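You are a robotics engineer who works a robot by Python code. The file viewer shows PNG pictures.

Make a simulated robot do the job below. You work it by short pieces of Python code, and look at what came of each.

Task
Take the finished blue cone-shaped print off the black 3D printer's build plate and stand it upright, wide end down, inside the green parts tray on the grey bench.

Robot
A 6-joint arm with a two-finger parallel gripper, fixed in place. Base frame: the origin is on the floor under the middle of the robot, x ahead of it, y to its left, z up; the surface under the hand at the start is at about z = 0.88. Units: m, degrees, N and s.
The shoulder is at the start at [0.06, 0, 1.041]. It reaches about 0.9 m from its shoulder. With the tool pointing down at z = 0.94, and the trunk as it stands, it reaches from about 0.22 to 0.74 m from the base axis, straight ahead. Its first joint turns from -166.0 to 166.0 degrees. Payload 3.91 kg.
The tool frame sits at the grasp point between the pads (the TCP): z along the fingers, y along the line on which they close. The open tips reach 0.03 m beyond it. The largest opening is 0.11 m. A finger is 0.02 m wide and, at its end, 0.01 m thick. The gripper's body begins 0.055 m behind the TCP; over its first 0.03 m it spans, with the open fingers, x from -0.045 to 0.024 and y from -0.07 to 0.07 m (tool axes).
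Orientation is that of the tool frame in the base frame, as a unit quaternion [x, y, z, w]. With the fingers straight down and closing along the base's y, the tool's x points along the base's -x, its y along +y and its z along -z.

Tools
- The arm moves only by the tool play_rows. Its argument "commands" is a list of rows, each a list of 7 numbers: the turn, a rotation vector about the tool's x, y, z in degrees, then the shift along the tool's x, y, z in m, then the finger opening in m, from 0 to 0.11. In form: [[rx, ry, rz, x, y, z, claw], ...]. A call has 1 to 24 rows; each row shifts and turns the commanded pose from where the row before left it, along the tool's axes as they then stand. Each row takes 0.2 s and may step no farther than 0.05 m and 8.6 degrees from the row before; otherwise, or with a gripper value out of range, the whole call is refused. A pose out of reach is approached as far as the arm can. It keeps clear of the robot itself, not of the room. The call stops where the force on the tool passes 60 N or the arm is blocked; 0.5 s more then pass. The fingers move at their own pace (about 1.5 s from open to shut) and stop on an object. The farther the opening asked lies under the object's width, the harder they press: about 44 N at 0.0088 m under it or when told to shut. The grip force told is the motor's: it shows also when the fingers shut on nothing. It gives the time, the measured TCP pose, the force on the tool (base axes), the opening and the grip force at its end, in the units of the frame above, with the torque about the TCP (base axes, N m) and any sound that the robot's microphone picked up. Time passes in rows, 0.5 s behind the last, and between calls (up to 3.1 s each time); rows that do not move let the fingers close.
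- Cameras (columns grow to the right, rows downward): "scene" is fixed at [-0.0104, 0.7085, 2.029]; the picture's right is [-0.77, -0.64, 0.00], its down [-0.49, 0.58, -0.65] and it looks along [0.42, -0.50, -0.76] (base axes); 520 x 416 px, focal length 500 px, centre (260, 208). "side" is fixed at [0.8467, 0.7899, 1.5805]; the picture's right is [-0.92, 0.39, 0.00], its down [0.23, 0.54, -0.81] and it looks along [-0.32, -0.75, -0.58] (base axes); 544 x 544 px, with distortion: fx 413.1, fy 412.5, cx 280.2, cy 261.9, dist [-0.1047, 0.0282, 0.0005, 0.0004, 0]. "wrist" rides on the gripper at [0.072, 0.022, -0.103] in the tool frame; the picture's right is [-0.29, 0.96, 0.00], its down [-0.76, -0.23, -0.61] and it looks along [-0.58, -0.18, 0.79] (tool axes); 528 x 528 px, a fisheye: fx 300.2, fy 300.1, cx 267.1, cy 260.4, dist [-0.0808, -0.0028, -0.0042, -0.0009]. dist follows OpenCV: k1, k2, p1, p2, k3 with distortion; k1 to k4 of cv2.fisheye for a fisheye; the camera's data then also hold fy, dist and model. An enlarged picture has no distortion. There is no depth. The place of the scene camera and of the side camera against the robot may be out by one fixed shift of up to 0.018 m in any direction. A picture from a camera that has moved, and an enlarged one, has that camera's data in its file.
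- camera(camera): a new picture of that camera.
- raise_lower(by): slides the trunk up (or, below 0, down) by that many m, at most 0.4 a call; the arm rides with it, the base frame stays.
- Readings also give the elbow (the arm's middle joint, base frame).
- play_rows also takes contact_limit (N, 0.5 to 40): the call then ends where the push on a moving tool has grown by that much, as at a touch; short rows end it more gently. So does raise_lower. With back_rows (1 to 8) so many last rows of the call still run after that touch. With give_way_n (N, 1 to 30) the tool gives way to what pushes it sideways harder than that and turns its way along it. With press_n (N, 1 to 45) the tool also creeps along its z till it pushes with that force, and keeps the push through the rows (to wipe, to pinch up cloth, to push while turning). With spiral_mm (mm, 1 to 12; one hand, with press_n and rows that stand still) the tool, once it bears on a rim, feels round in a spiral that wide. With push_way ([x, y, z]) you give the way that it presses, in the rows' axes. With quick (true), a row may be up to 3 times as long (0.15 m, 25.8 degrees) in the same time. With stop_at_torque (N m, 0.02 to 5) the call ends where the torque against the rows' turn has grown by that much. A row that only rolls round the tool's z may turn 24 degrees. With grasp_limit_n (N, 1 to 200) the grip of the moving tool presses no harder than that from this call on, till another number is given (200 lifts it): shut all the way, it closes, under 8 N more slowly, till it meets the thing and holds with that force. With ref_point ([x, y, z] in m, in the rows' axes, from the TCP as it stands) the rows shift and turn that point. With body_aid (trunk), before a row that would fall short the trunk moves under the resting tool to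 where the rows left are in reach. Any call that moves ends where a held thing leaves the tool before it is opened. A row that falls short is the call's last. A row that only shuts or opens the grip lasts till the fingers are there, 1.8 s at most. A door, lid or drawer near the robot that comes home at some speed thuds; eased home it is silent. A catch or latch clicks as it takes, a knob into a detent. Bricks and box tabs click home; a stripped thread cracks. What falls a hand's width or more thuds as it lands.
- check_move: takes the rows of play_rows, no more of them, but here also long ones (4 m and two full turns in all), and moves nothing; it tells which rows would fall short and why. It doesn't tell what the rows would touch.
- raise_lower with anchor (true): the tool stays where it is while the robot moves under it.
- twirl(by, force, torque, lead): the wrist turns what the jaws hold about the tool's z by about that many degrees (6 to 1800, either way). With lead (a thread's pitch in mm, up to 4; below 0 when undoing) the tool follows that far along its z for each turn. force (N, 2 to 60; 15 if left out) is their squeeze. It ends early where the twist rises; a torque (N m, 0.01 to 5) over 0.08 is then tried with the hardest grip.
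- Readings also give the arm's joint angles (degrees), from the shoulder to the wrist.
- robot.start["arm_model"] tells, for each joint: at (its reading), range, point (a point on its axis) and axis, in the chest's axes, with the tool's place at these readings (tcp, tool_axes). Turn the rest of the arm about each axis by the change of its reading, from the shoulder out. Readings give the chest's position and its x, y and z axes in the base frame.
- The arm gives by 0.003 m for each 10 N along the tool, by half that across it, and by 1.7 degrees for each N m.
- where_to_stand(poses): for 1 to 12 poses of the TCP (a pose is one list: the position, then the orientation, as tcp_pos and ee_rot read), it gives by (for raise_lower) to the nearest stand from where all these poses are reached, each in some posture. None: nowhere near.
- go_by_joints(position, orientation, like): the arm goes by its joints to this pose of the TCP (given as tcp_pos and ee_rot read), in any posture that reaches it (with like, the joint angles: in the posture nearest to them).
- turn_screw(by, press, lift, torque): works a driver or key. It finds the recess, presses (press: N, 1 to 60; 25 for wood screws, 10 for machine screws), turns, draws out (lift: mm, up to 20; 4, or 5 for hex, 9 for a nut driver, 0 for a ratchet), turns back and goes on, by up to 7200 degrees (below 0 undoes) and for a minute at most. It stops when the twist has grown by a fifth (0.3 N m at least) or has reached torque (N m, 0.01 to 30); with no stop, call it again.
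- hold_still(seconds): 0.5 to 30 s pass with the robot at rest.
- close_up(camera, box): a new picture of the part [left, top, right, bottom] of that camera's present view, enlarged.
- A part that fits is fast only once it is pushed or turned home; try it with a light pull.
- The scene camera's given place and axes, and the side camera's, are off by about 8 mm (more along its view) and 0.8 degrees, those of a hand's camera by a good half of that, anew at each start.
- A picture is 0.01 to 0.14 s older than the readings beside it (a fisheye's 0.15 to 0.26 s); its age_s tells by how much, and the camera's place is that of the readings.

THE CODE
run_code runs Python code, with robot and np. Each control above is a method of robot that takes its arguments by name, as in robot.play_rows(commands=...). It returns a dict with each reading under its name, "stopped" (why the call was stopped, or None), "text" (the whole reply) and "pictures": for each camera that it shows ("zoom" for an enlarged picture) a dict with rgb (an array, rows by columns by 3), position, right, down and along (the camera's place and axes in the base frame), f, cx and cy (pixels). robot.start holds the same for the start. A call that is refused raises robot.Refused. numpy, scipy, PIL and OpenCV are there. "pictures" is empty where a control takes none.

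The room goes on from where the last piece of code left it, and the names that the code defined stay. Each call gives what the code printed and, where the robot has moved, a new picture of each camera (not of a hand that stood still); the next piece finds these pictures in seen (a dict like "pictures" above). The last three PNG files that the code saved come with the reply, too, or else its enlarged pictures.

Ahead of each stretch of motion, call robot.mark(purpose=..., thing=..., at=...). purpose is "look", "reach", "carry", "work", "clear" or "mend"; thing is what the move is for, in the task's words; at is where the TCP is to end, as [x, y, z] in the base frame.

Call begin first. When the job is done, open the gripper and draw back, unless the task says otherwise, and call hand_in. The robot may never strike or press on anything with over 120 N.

Request:
begin()

```text
The code runs in /workdir/runs/start0.
time_s: 0.0
tcp_pos: [0.3058, 0.2564, 1.3051]
ee_rot: [0.0, 1.0, -0.001, 0.0]
force: [0.8, -0.7, 0.3]
ft_torque: [0.02, 0.0, -0.02]
finger_gap: 0.1101
gripper_force: 0.2
joint angles: [-46.0, 9.9, 0.0, 56.9, 0.0, 113.3, 46.0]
elbow: [0.0825, 0.0244, 1.4075]
trunk travel left (down, up): [-0.481, 0.109]
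chest position: [0.0007, 0.0007, 1.0415]
chest axes: [[1.0, 0.0002, -0.0002], [-0.0002, 1.0, -0.0009], [0.0002, 0.0009, 1.0]]
at 0 s; pictures: scene, wrist, side
```

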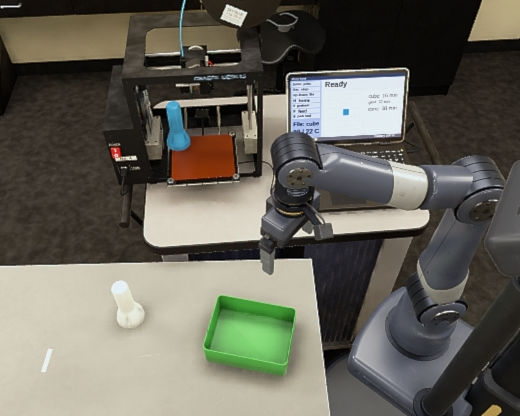

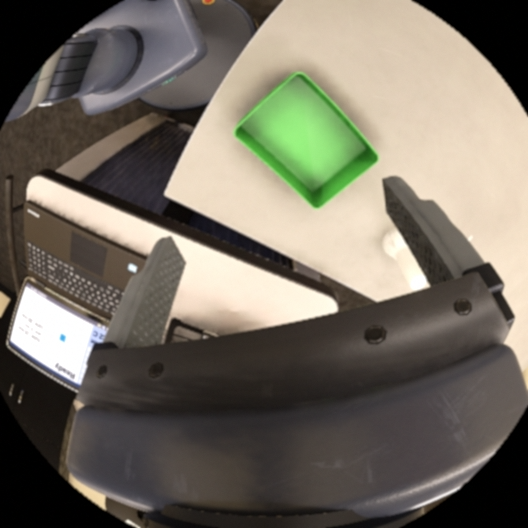

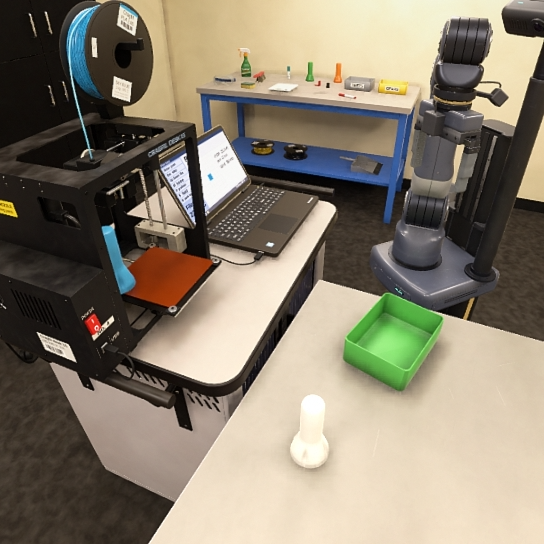

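```python
from PIL import Image
import cv2
print(robot.start.keys())
print(robot.start['arm_model'])
for k,v in robot.start['pictures'].items():
    print(k,{a:b for a,b in v.items() if a!='rgb'})
z1=robot.close_up(camera='scene',box=[110,40,280,210])
z2=robot.close_up(camera='side',box=[60,140,240,320])
z3=robot.close_up(camera='scene',box=[280,60,420,170])
for i,z in enumerate([z1,z2,z3]):
    p=z['pictures']['zoom']; print({a:b for a,b in p.items() if a!='rgb'},p['rgb'].shape)
    Image.fromarray(p['rgb']).save(f'z{i}.png')
```

```text
dict_keys(['stopped', 'text', 'time_s', 'tcp_pos', 'ee_rot', 'force', 'ft_torque', 'finger_gap', 'gripper_force', 'joint angles', 'elbow', 'trunk travel left (down, up)', 'chest position', 'chest axes', 'pictures', 'arm_model'])
{'at': [-46.05, 9.87, 0.0, 56.87, 0.0, 113.26, 46.05], 'range': [[-164.0, 164.0], [-84.0, 118.0], [0.0, 0.0], [2.0, 152.0], [-164.0, 164.0], [-115.0, 115.0], [-172.0, 172.0]], 'point': [[0.0599, -0.0008, -0.1655], [0.0598, -0.0009, 0.0002], [0.0728, 0.0124, 0.1078], [0.0826, 0.0224, 0.3639], [0.1594, 0.102, 0.3789], [0.305, 0.253, 0.4693], [0.305, 0.2531, 0.3993]], 'axis': [[0.0002, 0.0009, -1.0], [-0.7199, 0.694, 0.0005], [0.0, 0.0, 0.0], [-0.7199, 0.694, 0.0005], [0.6376, 0.6611, 0.3956], [-0.7199, 0.694, 0.0005], [0.0002, 0.0009, -1.0]], 'slides': [False, False, False, False, False, False, False], 'tcp': [0.3051, 0.2532, 0.2643], 'tool_axes': [[-1.0, -0.0001, -0.0002], [-0.0001, 1.0, 0.0009], [0.0002, 0.0009, -1.0]]}
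scene {'position': array([-0.0104,  0.7085,  2.029 ]), 'right': array([-0.7659, -0.643 ,  0.    ]), 'down': array([-0.4889,  0.5824, -0.6494]), 'along': array([ 0.4176, -0.4974, -0.7604]), 'f': 499.6, 'cx': 260.0, 'cy': 208.0, 'age_s': 0.075}
wrist {'position': array([0.2332, 0.2769, 1.4078]), 'right': array([ 0.2906,  0.9568, -0.001 ]), 'down': array([ 0.7595, -0.23  ,  0.6085]), 'along': array([ 0.5821, -0.1776, -0.7935]), 'f': 300.2, 'cx': 267.1, 'cy': 260.4, 'fy': 300.1, 'dist': array([-0.0808, -0.0028, -0.0042, -0.0009]), 'model': 'fisheye', 'age_s': 0.205}
side {'position': array([0.8467, 0.7899, 1.5805]), 'right': array([-0.919 ,  0.3943,  0.    ]), 'down': array([ 0.2303,  0.5368, -0.8117]), 'along': array([-0.32  , -0.7459, -0.5841]), 'f': 413.1, 'cx': 280.2, 'cy': 261.9, 'fy': 412.5, 'dist': array([-0.1047,  0.0282,  0.0005,  0.0004,  0.    ]), 'model': 'radial', 'age_s': 0.038}
{'position': array([-0.0104,  0.7085,  2.029 ]), 'right': array([-0.7659, -0.643 ,  0.    ]), 'down': array([-0.4889,  0.5824, -0.6494]), 'along': array([ 0.4176, -0.4974, -0.7604]), 'f': 1222.6, 'cx': 419.1, 'cy': 411.1, 'age_s': 0.075} (416, 520, 3)
{'position': array([0.8467, 0.7899, 1.5805]), 'right': array([-0.919 ,  0.3943,  0.    ]), 'down': array([ 0.2303,  0.5368, -0.8117]), 'along': array([-0.32  , -0.7459, -0.5841]), 'f': 1190.6, 'cx': 660.1, 'cy': 368.5, 'age_s': 0.038} (544, 544, 3)
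{'position': array([-0.0104,  0.7085,  2.029 ]), 'right': array([-0.7659, -0.643 ,  0.    ]), 'down': array([-0.4889,  0.5824, -0.6494]), 'along': array([ 0.4176, -0.4974, -0.7604]), 'f': 1855.7, 'cx': -74.3, 'cy': 553.4, 'age_s': 0.075} (416, 520, 3)
at 0 s; pictures: z0.png, z1.png, z2.png
```

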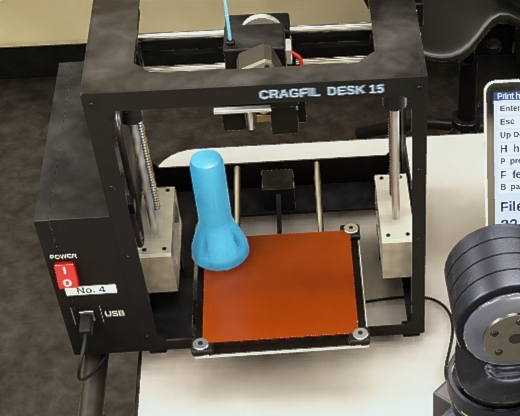

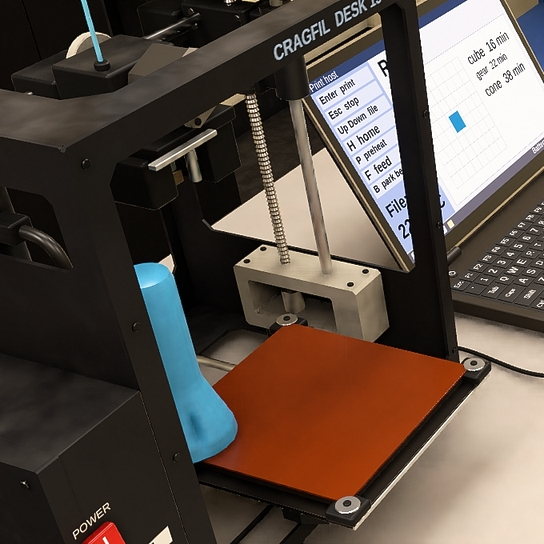

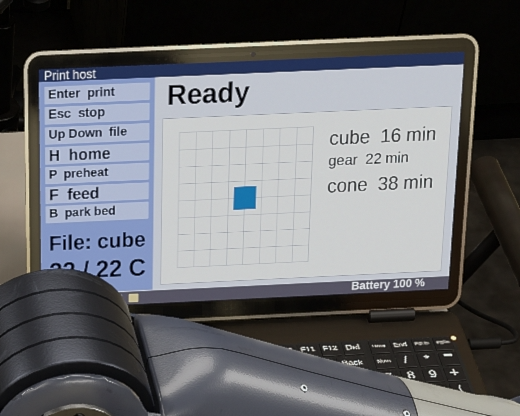

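```python
def ray(p,u,v):
    fx=p['f']; fy=p.get('fy',fx)
    K=np.array([[fx,0,p['cx']],[0,fy,p['cy']],[0,0,1.]])
    pt=np.array([[[u,v]]],float)
    m=p.get('model')
    if m=='fisheye': x,y=cv2.fisheye.undistortPoints(pt,K,np.array(p['dist']))[0,0]
    elif m=='radial': x,y=cv2.undistortPoints(pt,K,np.array(p['dist']))[0,0]
    else: x,y=(u-p['cx'])/fx,(v-p['cy'])/fy
    d=x*np.array(p['right'])+y*np.array(p['down'])+np.array(p['along'])
    return np.array(p['position']),d/np.linalg.norm(d)
def proj(p,P):
    P=np.atleast_2d(np.array(P,float))-p['position']
    c=np.stack([P@p['right'],P@p['down'],P@p['along']],1)
    fx=p['f']; fy=p.get('fy',fx)
    K=np.array([[fx,0,p['cx']],[0,fy,p['cy']],[0,0,1.]])
    m=p.get('model')
    if m=='fisheye': return cv2.fisheye.projectPoints(c[None],np.zeros(3),np.zeros(3),K,np.array(p['dist']))[0][0]
    D=np.array(p['dist']) if m=='radial' else np.zeros(5)
    return cv2.projectPoints(c,np.zeros(3),np.zeros(3),K,D)[0][:,0]
def tri(*obs):
    A=np.zeros((3,3));b=np.zeros(3);rs=[]
    for p,u,v in obs:
        o,d=ray(p,u,v);M=np.eye(3)-np.outer(d,d);A+=M;b+=M@o;rs.append((o,M))
    X=np.linalg.solve(A,b)
    return X.round(4),[round(float(np.linalg.norm(M@(X-o))),4) for o,M in rs]
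def onz(p,u,v,z):
    o,d=ray(p,u,v);return (o+d*(z-o[2])/d[2]).round(4)
def zoom(cam,box,name,scale=2):
    p=robot.close_up(camera=cam,box=box)['pictures']['zoom']
    im=Image.fromarray(p['rgb']); im=im.resize((im.width*scale,im.height*scale),Image.BICUBIC); im.save(name)
    return p
A=z1['pictures']['zoom'];B=z2['pictures']['zoom']
print('screw FL',tri((A,201,345),(B,346,505)))
print('screw FR',tri((A,360,334),(B,476,364)))
print('screw BR',tri((A,350,229),(B,287,319)))
print('top',tri((A,205,157),(B,150,272)))
C=zoom('scene',[150,92,250,192],'c.png')
D=zoom('side',[80,210,180,310],'d.png')
E=zoom('side',[0,90,250,340],'e.png')
```

```text
screw FL (array([0.8038, 0.1278, 1.0119]), [0.0001, 0.0001])
screw FR (array([6.7290e-01, 6.0000e-04, 1.0148e+00]), [0.0011, 0.0011])
screw BR (array([ 0.8042, -0.1276,  1.015 ]), [0.0007, 0.0007])
top (array([0.8927, 0.0094, 1.1611]), [0.0027, 0.0027])
at 0 s; pictures: c.png, d.png, e.png
```

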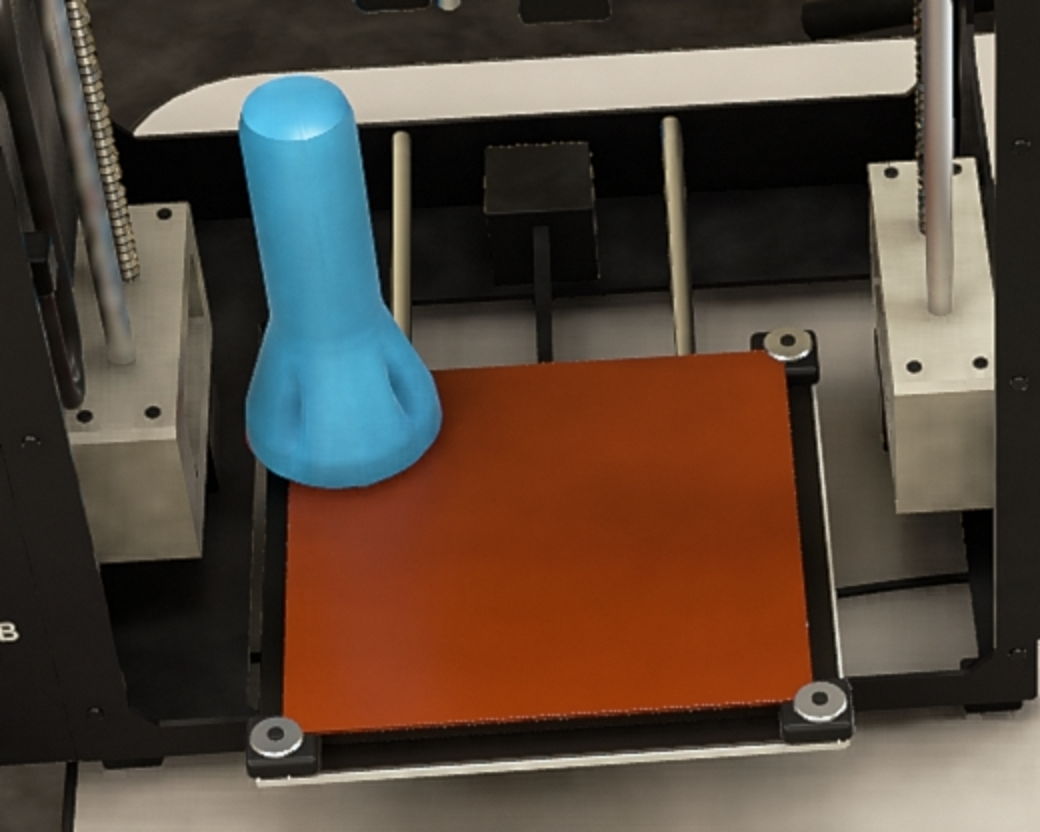

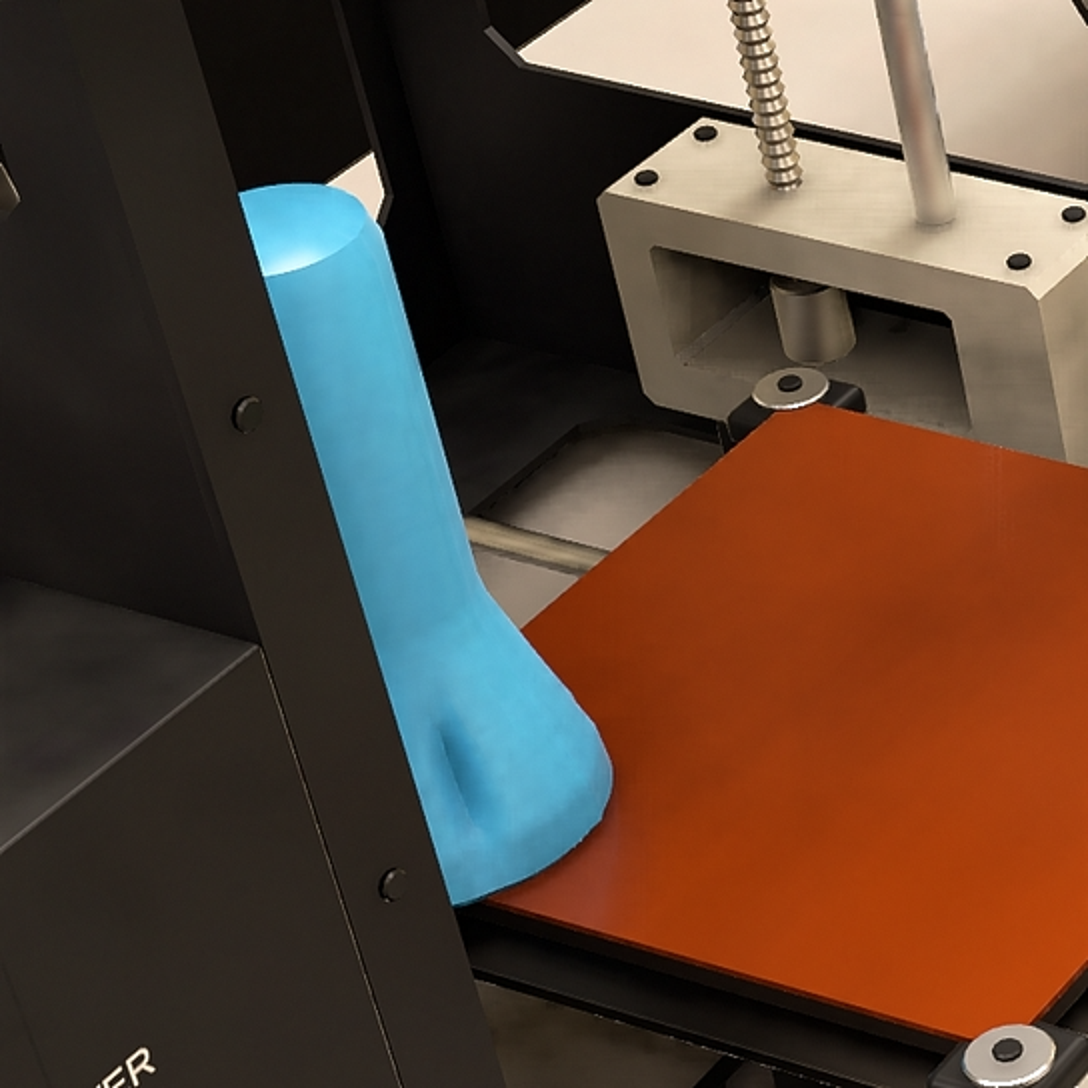

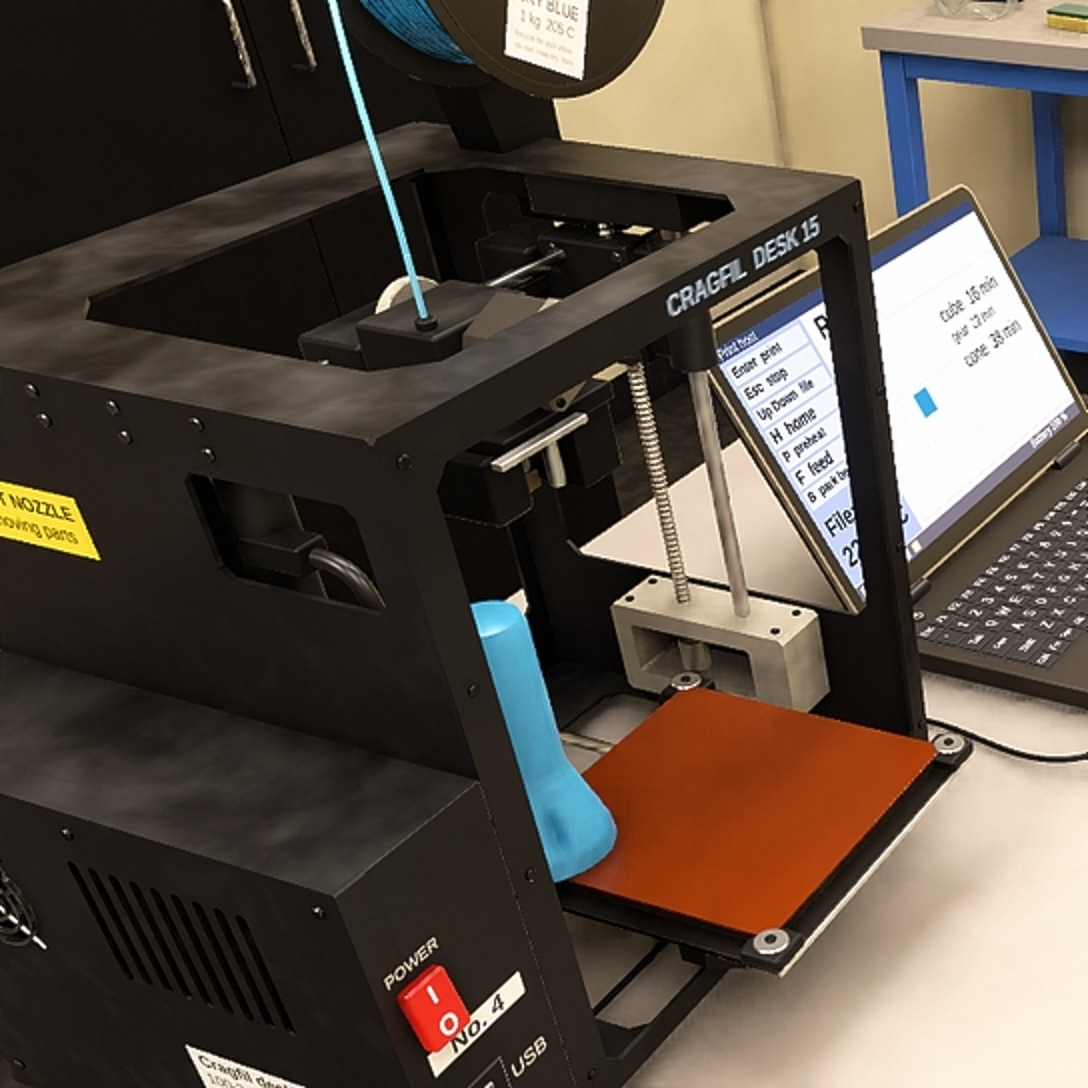

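```python
def h(p,u,v): return (p,(u+.5)/2-.5,(v+.5)/2-.5)
FL=tri(h(C,275,735),h(D,1007,1050))[0]; BR=tri(h(C,787,341),h(D,790,384))[0]; FR=tri(h(C,820,699),h(E,948,742))[0]
print(FL,FR,BR)
U=FR-FL;U[2]=0;U/=np.linalg.norm(U);W=BR-FR;W[2]=0;W/=np.linalg.norm(W);print(U,W,np.degrees(np.arctan2(W[1],W[0])),np.degrees(np.arctan2(U[1],U[0])))
print('top',tri(h(C,297,107),h(D,293,228)))
print('base',onz(*h(C,343,420),1.02),onz(*h(C,343,410),1.03))
F=zoom('scene',[100,20,290,210],'f.png')
G=zoom('scene',[190,280,310,390],'g.png')
H=zoom('side',[330,280,455,405],'h.png')
```

```text
[0.8033 0.1291 1.0153] [ 0.6746 -0.0019  1.0145] [ 0.8046 -0.1294  1.0155]
[-0.7008169  -0.71334121  0.        ] [ 0.71393825 -0.70020867  0.        ] -44.443747772919316 -134.4925804865937
top (array([0.894 , 0.0066, 1.1571]), [0.0023, 0.0023])
base [0.896  0.0073 1.02  ] [0.8908 0.0106 1.03  ]
at 0 s; pictures: f.png, g.png, h.png
```

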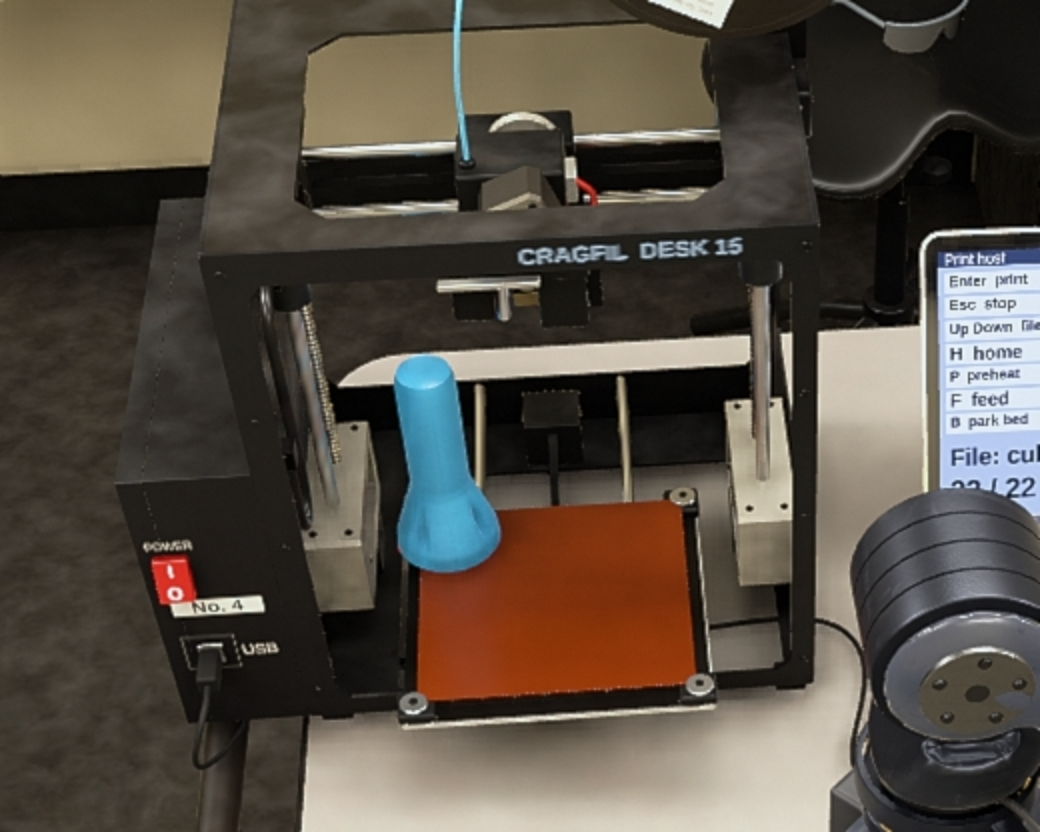

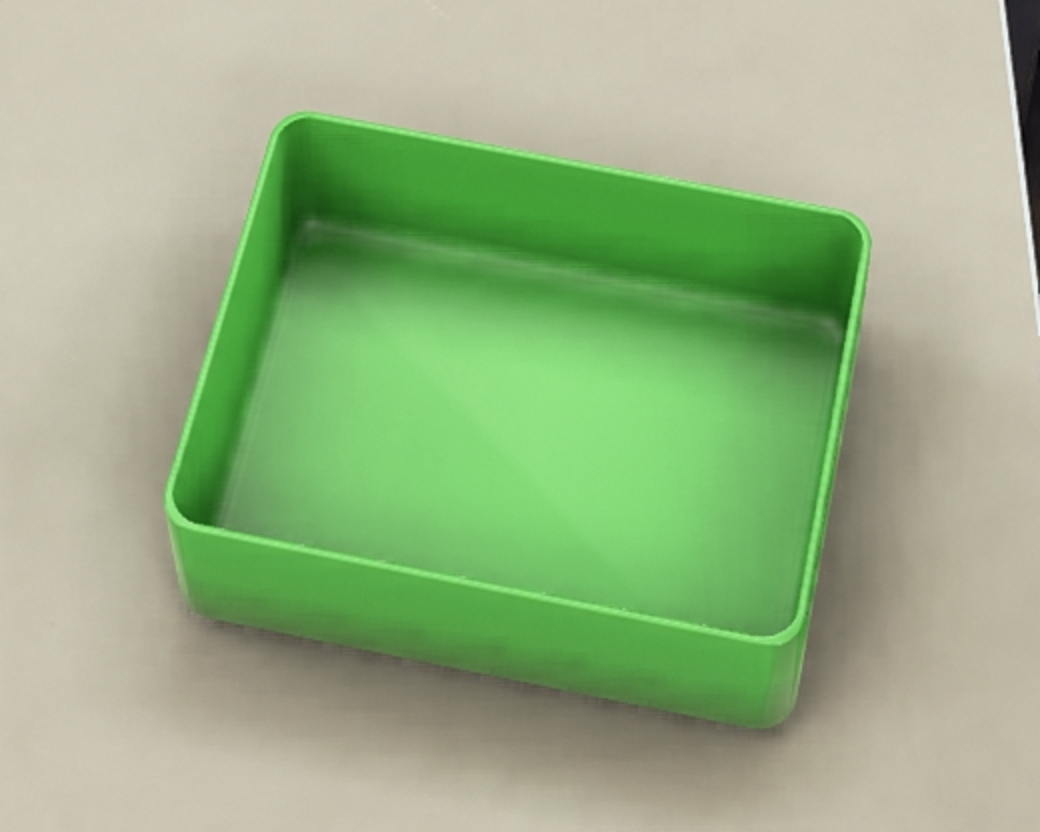

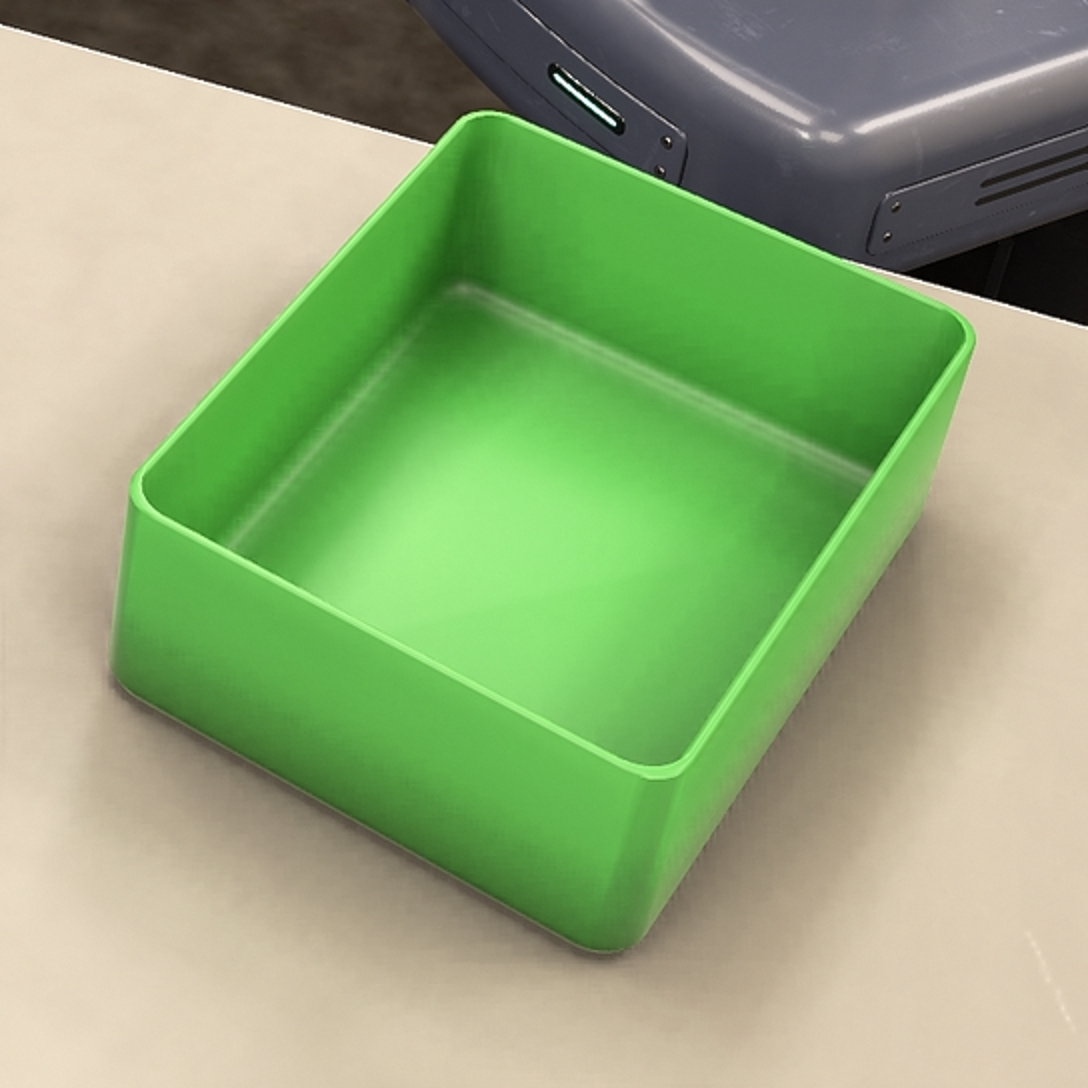

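```python
W=np.array([np.cos(np.radians(-44.47)),np.sin(np.radians(-44.47)),0]);U=np.array([W[1],-W[0],0])
P0=np.array([0.8945,0.007,0])
def pc(X): X=np.array(X);return np.round([(X-P0)@U,(X-P0)@W,X[2]],4)
def show(n,*o):
    X,e=tri(*o);print(n,X,'uwz',pc(X),e);return X
show('frame TL',h(F,201,257),h(E,373,441))
show('frame TR',h(F,819,225),h(E,860,178))
show('screw TL',h(F,219,273),h(E,404,461))
show('screw L1',h(F,254,421),h(E,473,690))
show('screw L2',h(F,286,547),h(E,531,874))
show('T bar L',h(F,438,287),h(E,495,467))
show('T bar R',h(F,540,284),h(E,585,417))
show('T bottom',h(F,504,318),h(E,558,485))
show('right block front screw',h(C,914,367),h(D,1018,261))
show('right block back screw',h(C,891,173),h(D,646,178))
for n,X in [('FL',FL),('FR',FR),('BR',BR)]:print(n,pc(X))
def onw(p,u,v,w):
    o,d=ray(p,u,v);t=(w-(o-P0)@W)/(d@W);return pc(o+d*t)
tr=[show('t1',h(G,290,118),h(H,138,490)),show('t2',h(G,860,220),h(H,478,115)),show('t3',h(G,790,636),h(H,968,328)),show('t4',h(G,174,513),h(H,665,772))]
print(np.mean(tr,0))
show('tray floor corner',h(G,835,328),h(H,462,290))
show('tray outer bottom',h(G,195,610),h(H,615,952))
S=robot.start['pictures']
show('white top',(S['scene'],119,286),(S['side'],313,402))
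show('bench corner',(S['scene'],312,259),(S['side'],320,280),(S['wrist'],165,195))
show('bench corner',(S['scene'],312,259),(S['side'],320,280))
print(proj(S['wrist'],tr))
I=zoom('wrist',[215,50,395,230],'i.png')
J=zoom('side',[380,0,544,200],'j.png')
K_=zoom('scene',[230,150,360,290],'k.png')
```

```text
frame TL [0.9081 0.1364 1.3087] uwz [-0.1019 -0.0809  1.3087] [0.0005, 0.0005]
frame TR [ 0.6644 -0.1075  1.3089] uwz [ 0.2429 -0.084   1.3089] [0.0005, 0.0005]
screw TL [0.9006 0.1323 1.2981] uwz [-0.0937 -0.0834  1.2981] [0.0015, 0.0015]
screw L1 [0.9012 0.1327 1.1934] uwz [-0.0944 -0.0833  1.1934] [0.0014, 0.0014]
screw L2 [0.9007 0.1321 1.0928] uwz [-0.0936 -0.0832  1.0928] [0.0013, 0.0013]
T bar L [0.8737 0.0018 1.2306] uwz [ 0.0183 -0.0112  1.2306] [0.0004, 0.0004]
T bar R [ 0.8287 -0.0404  1.2302] uwz [ 0.0799 -0.0138  1.2302] [0.0006, 0.0006]
T bottom [ 0.8488 -0.0257  1.2037] uwz [ 0.0553 -0.0097  1.2037] [0.0007, 0.0007]
right block front screw [ 0.7463 -0.1339  1.0331] uwz [ 0.2044 -0.0071  1.0331] [0.0011, 0.0011]
right block back screw [ 0.8241 -0.2104  1.0333] uwz [0.2045 0.1021 1.0333] [0.0015, 0.0015]
FL [-0.0232 -0.1506  1.0153]
FR [ 0.1604 -0.1507  1.0145]
BR [0.1603 0.0314 1.0155]
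t1 [0.4782 0.2832 0.9439] uwz [ 0.0945 -0.4906  0.9439] [0.0008, 0.0008]
t2 [0.3123 0.1924 0.942 ] uwz [ 0.2755 -0.5453  0.942 ] [0.0014, 0.0014]
t3 [0.2437 0.3166 0.9416] uwz [ 0.235  -0.6813  0.9416] [0.0016, 0.0016]
t4 [0.4115 0.4069 0.943 ] uwz [ 0.053  -0.6248  0.943 ] [0.0012, 0.0012]
[0.361425 0.299775 0.942625]
tray floor corner [0.3124 0.2006 0.8808] uwz [ 0.2696 -0.551   0.8808] [0.0012, 0.0012]
tray outer bottom [0.4103 0.4066 0.8747] uwz [ 0.054  -0.6255  0.8747] [0.0006, 0.0006]
white top [0.6423 0.4453 1.0196] uwz [-0.1361 -0.487   1.0196] [0.0004, 0.0004]
bench corner [0.3951 0.0091 0.878 ] uwz [ 0.3483 -0.3579  0.878 ] [0.0058, 0.0038, 0.0065]
bench corner [0.3912 0.0046 0.8722] uwz [ 0.3543 -0.3575  0.8722] [0.0024, 0.0024]
[[311.77281092 204.2650374 ]
 [230.55124942 130.58866476]
 [294.73118892  70.82528304]
 [372.47604346 154.67196971]]
at 0 s; pictures: i.png, j.png, k.png
```

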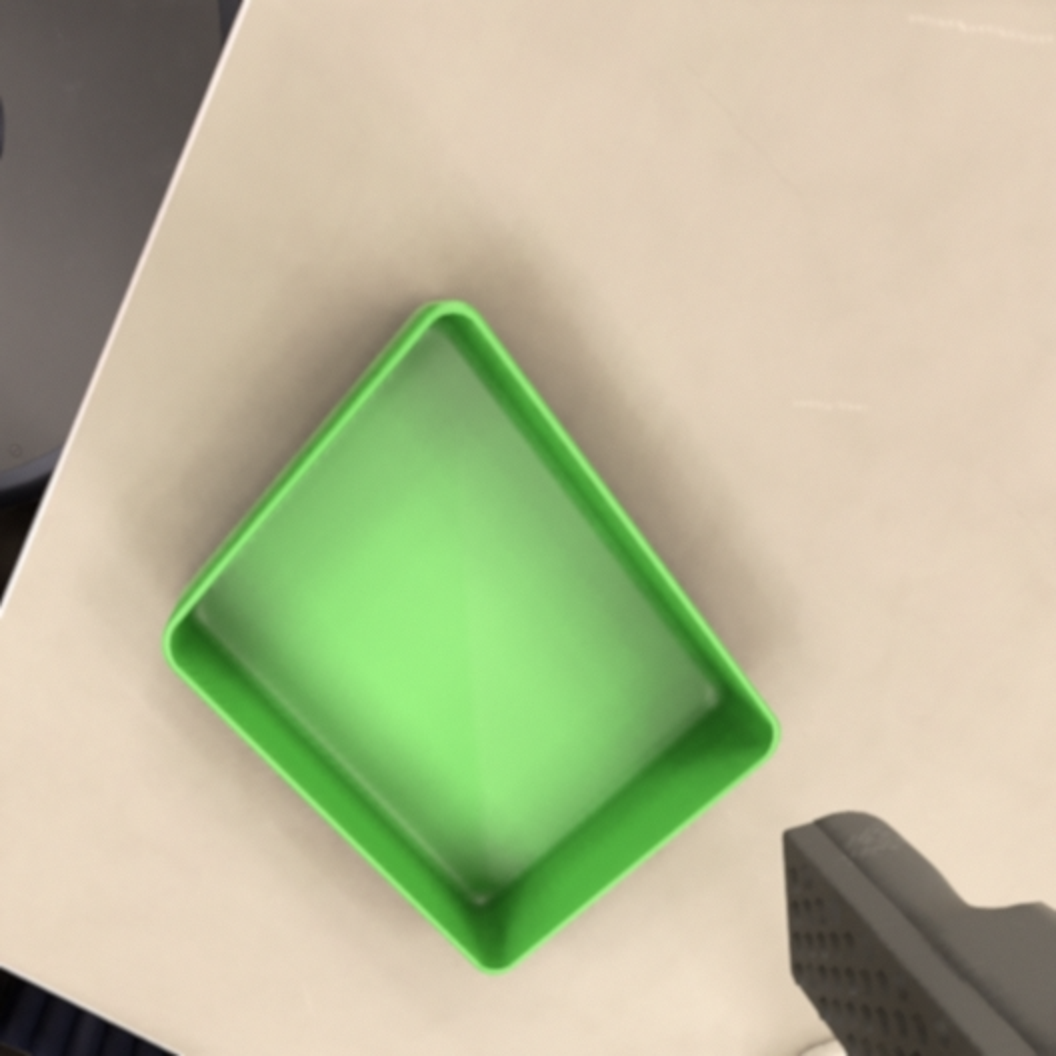

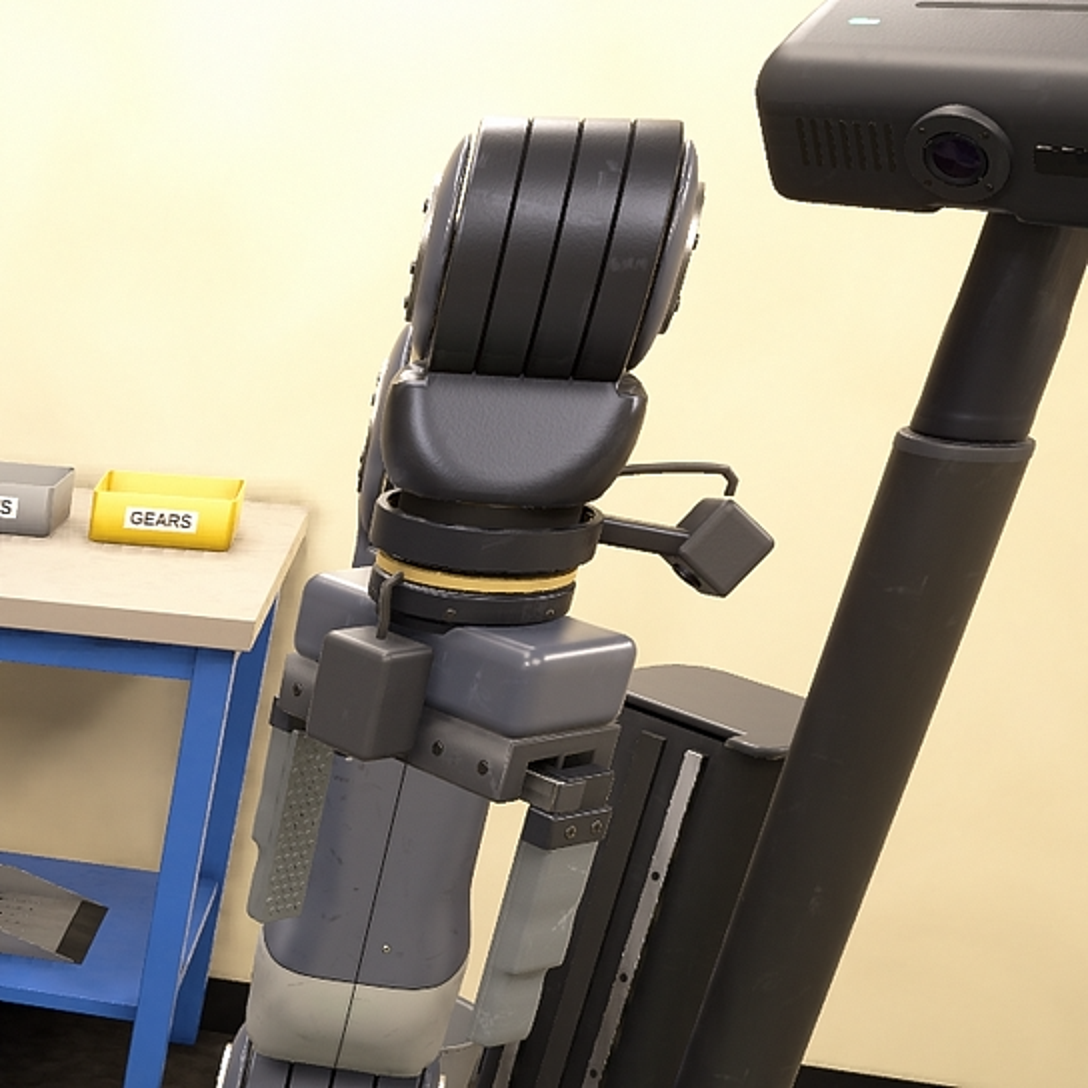

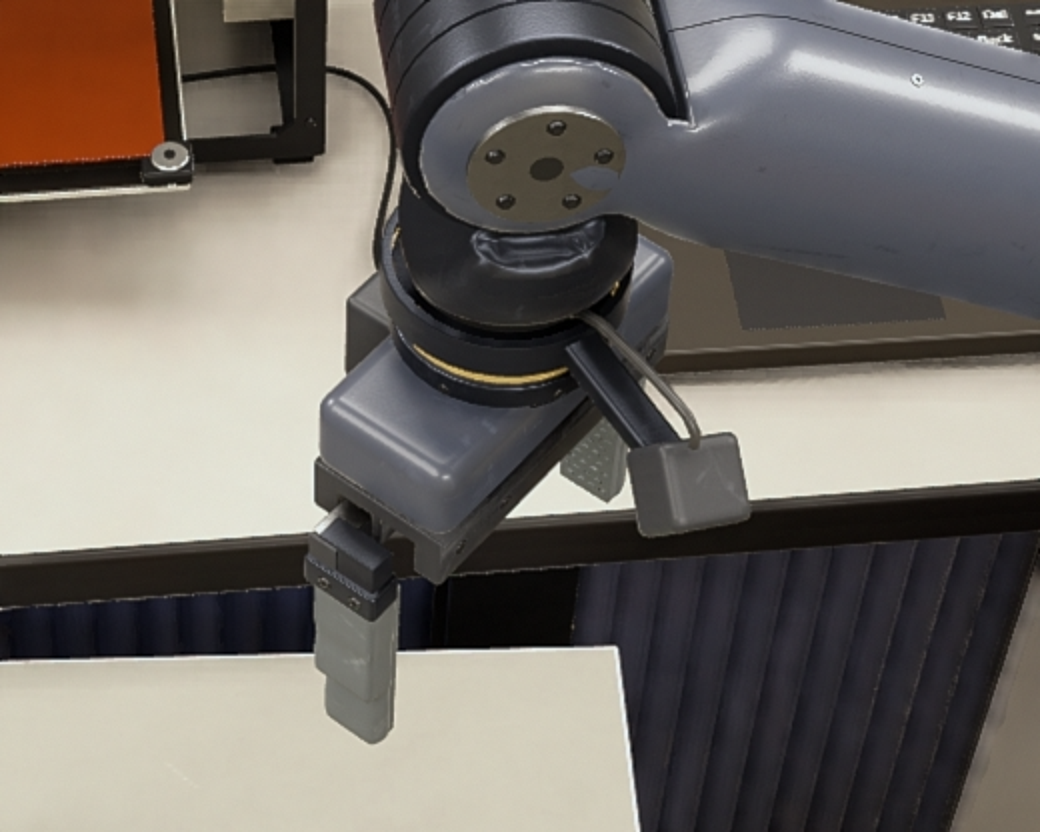

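```python
from scipy.spatial.transform import Rotation as R, Slerp
from scipy.optimize import least_squares
st=robot.start
tcp0=np.array(st['tcp_pos']);R0=R.from_quat(st['ee_rot'])
def tool(X): return R0.inv().apply(X-tcp0).round(4)
for n,a,b in [('tip outer',(505,1044),(350,735)),('screw1',(570,831),(322,582)),('screw2',(597,826),(355,602)),('camera cube',(727,547),(688,485)),('wrist hub',(702,215),(546,168)),('body corner',(535,660),(335,405))]:
    X,e=tri(h(J,*a),h(K_,*b));print(n,X,tool(X),e)
for i,(u,v) in enumerate([(495,966),(168,640),(450,305),(776,733)]):
    print(onz(*h(I,u,v),0.943),onz(*h(I,u,v),0.95),tr[i])
# print widths
dist=(np.array([0.8945,0.007,1.1])-C['position'])@C['along']
print('stem',118/2/C['f']*dist,'base',196/2/C['f']*(dist+0.05))
print('left post inner',onw(*h(F,251,300),-0.083),onw(*h(F,332,680),-0.083),'top bar bottom',onw(*h(F,500,270),-0.083),'right post inner',onw(*h(F,792,280),-0.083))
am=st['arm_model'];q0=np.array(am['at']);chest=np.array(st['chest position'])
def fk(q,full=False):
    Rm=np.eye(3);t=np.zeros(3);pts=[]
    for i in range(7):
        ax=np.array(am['axis'][i]);p=np.array(am['point'][i])
        pts.append(Rm@p+t+chest)
        if np.linalg.norm(ax)<.5: continue
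        r=R.from_rotvec(ax/np.linalg.norm(ax)*np.radians(q[i]-q0[i])).as_matrix()
        t=Rm@(p-r@p)+t;Rm=Rm@r
    P=Rm@np.array(am['tcp'])+t+chest;O=Rm@np.array(am['tool_axes']).T
    return (P,O,pts) if full else (P,O)
idx=[0,1,3,4,5,6]
def ik(P,Rt,qi):
    rg=np.array(am['range'])[idx]
    def f(x):
        q=np.zeros(7);q[idx]=x;p,O=fk(q)
        return np.r_[(p-P),0.2*(R.from_matrix(O)*Rt.inv()).as_rotvec()]
    s=least_squares(f,np.clip(np.array(qi)[idx],rg[:,0]+.01,rg[:,1]-.01),bounds=(rg[:,0],rg[:,1]))
    q=np.zeros(7);q[idx]=s.x;return q,np.linalg.norm(s.fun)
def ori(yaw,pitch):
    y,p=np.radians([yaw,pitch])
    z=np.array([np.cos(y)*np.cos(p),np.sin(y)*np.cos(p),-np.sin(p)]);yy=np.array([-np.sin(y),np.cos(y),0])
    return R.from_matrix(np.stack([np.cross(yy,z),yy,z],1))
for yaw in (-10,-15,-20,-25):
  for pit in (20,25,30,35):
    q,e=ik(np.array([0.8945,0.007,1.12]),ori(yaw,pit),[-5,70,0,30,50,30,-50])
    print(yaw,pit,q.round(0),round(e,4), robot.where_to_stand(poses=[[0.8945,0.007,1.12,*ori(yaw,pit).as_quat()]])['text'][:100])
```

```text
tip outer [0.3002 0.3207 1.2658] [0.0056 0.0644 0.0392] [0.0006, 0.0006]
screw1 [0.3063 0.327  1.3453] [-0.0005  0.0705 -0.0403] [0.0002, 0.0002]
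screw2 [0.2946 0.3266 1.3453] [ 0.0112  0.0701 -0.0403] [0.0, 0.0]
camera cube [0.2201 0.2817 1.4152] [ 0.0857  0.0251 -0.1102] [0.0009, 0.0009]
wrist hub [0.2709 0.2846 1.5098] [ 0.0349  0.0278 -0.2048] [0.004, 0.004]
body corner [0.3189 0.3066 1.3953] [-0.0131  0.05   -0.0903] [0.0001, 0.0001]
[0.4869 0.2907 0.943 ] [0.4831 0.2905 0.95  ] [0.4782 0.2832 0.9439]
[0.3161 0.1984 0.943 ] [0.3149 0.1996 0.95  ] [0.3123 0.1924 0.942 ]
[0.2483 0.3223 0.943 ] [0.248  0.3216 0.95  ] [0.2437 0.3166 0.9416]
[0.4183 0.4171 0.943 ] [0.4155 0.415  0.95  ] [0.4115 0.4069 0.943 ]
stem 0.04068524464010777 base 0.06993646368360276
left post inner [-0.0797 -0.083   1.2805] [-0.0844 -0.083   0.9737] top bar bottom [ 0.0616 -0.083   1.291 ] right post inner [ 0.2275 -0.083   1.2729]
-10 20 [ -4.  63.   0.  29. -36.  22.  39.] 0.0 by: 0.1
-10 25 [ -3.  64.   0.  24. -25.  30.  28.] 0.0 by: 0.1
-10 30 [ -3.  67.   0.  16. -19.  39.  21.] 0.0 by: None
-10 35 [ -3.  72.   0.   4. -14.  51.  16.] 0.0 by: None
-15 20 [ -5.  64.   0.  27. -45.  27.  48.] 0.0 by: 0.1
-15 25 [ -5.  66.   0.  21. -33.  34.  37.] 0.0 by: 0.1
-15 30 [ -5.  69.   0.  13. -25.  43.  29.] 0.0 by: None
-15 35 [ -4.  73.   0.   2. -20.  53.  23.] 0.0021 by: None
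-20 20 [ -6.  66.   0.  23. -50.  33.  55.] 0.0 by: 0.1
-20 25 [ -6.  68.   0.  17. -39.  39.  44.] 0.0 by: None
-20 30 [ -6.  71.   0.   7. -30.  48.  35.] 0.0 by: None
-20 35 [ -5.  73.   0.   2. -25.  54.  30.] 0.0062 by: None
-25 20 [ -8.  69.   0.  18. -53.  40.  58.] 0.0 by: None
-25 25 [ -7.  71.   0.  11. -43.  46.  48.] 0.0 by: None
-25 30 [ -7.  74.   0.   2. -35.  53.  40.] 0.0023 by: None
-25 35 [ -6.  73.   0.   2. -30.  56.  37.] 0.0112 by: None
at 0 s; pictures: scene, wrist, side
```

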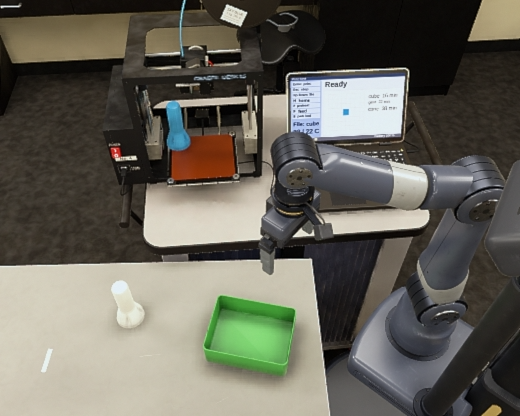

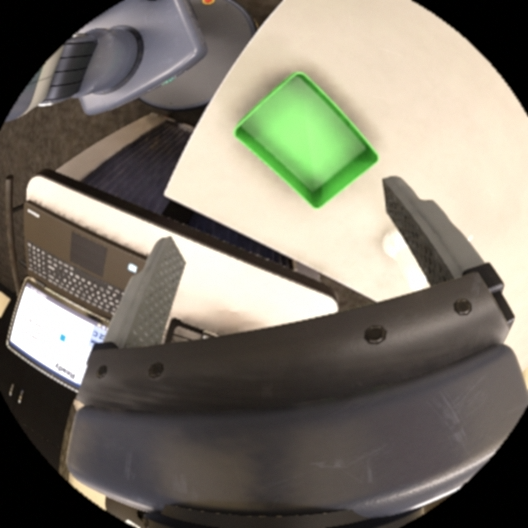

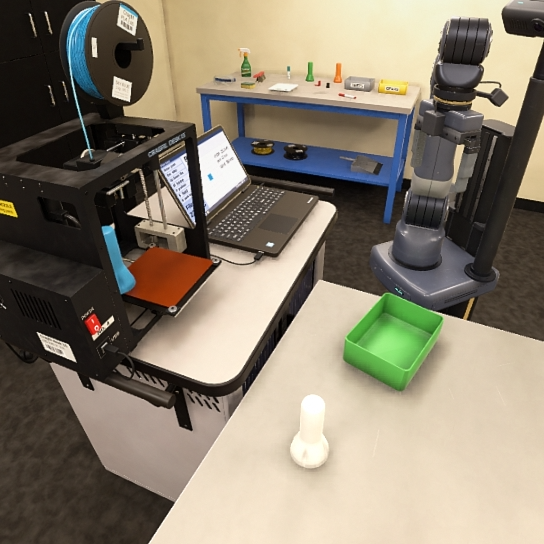

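```python
L=zoom('scene',[165,55,250,123],'l.png')
M=zoom('side',[85,150,175,240],'m.png')
N=zoom('scene',[85,260,175,340],'n.png')
```

```text
at 0 s; pictures: l.png, m.png, n.png
```

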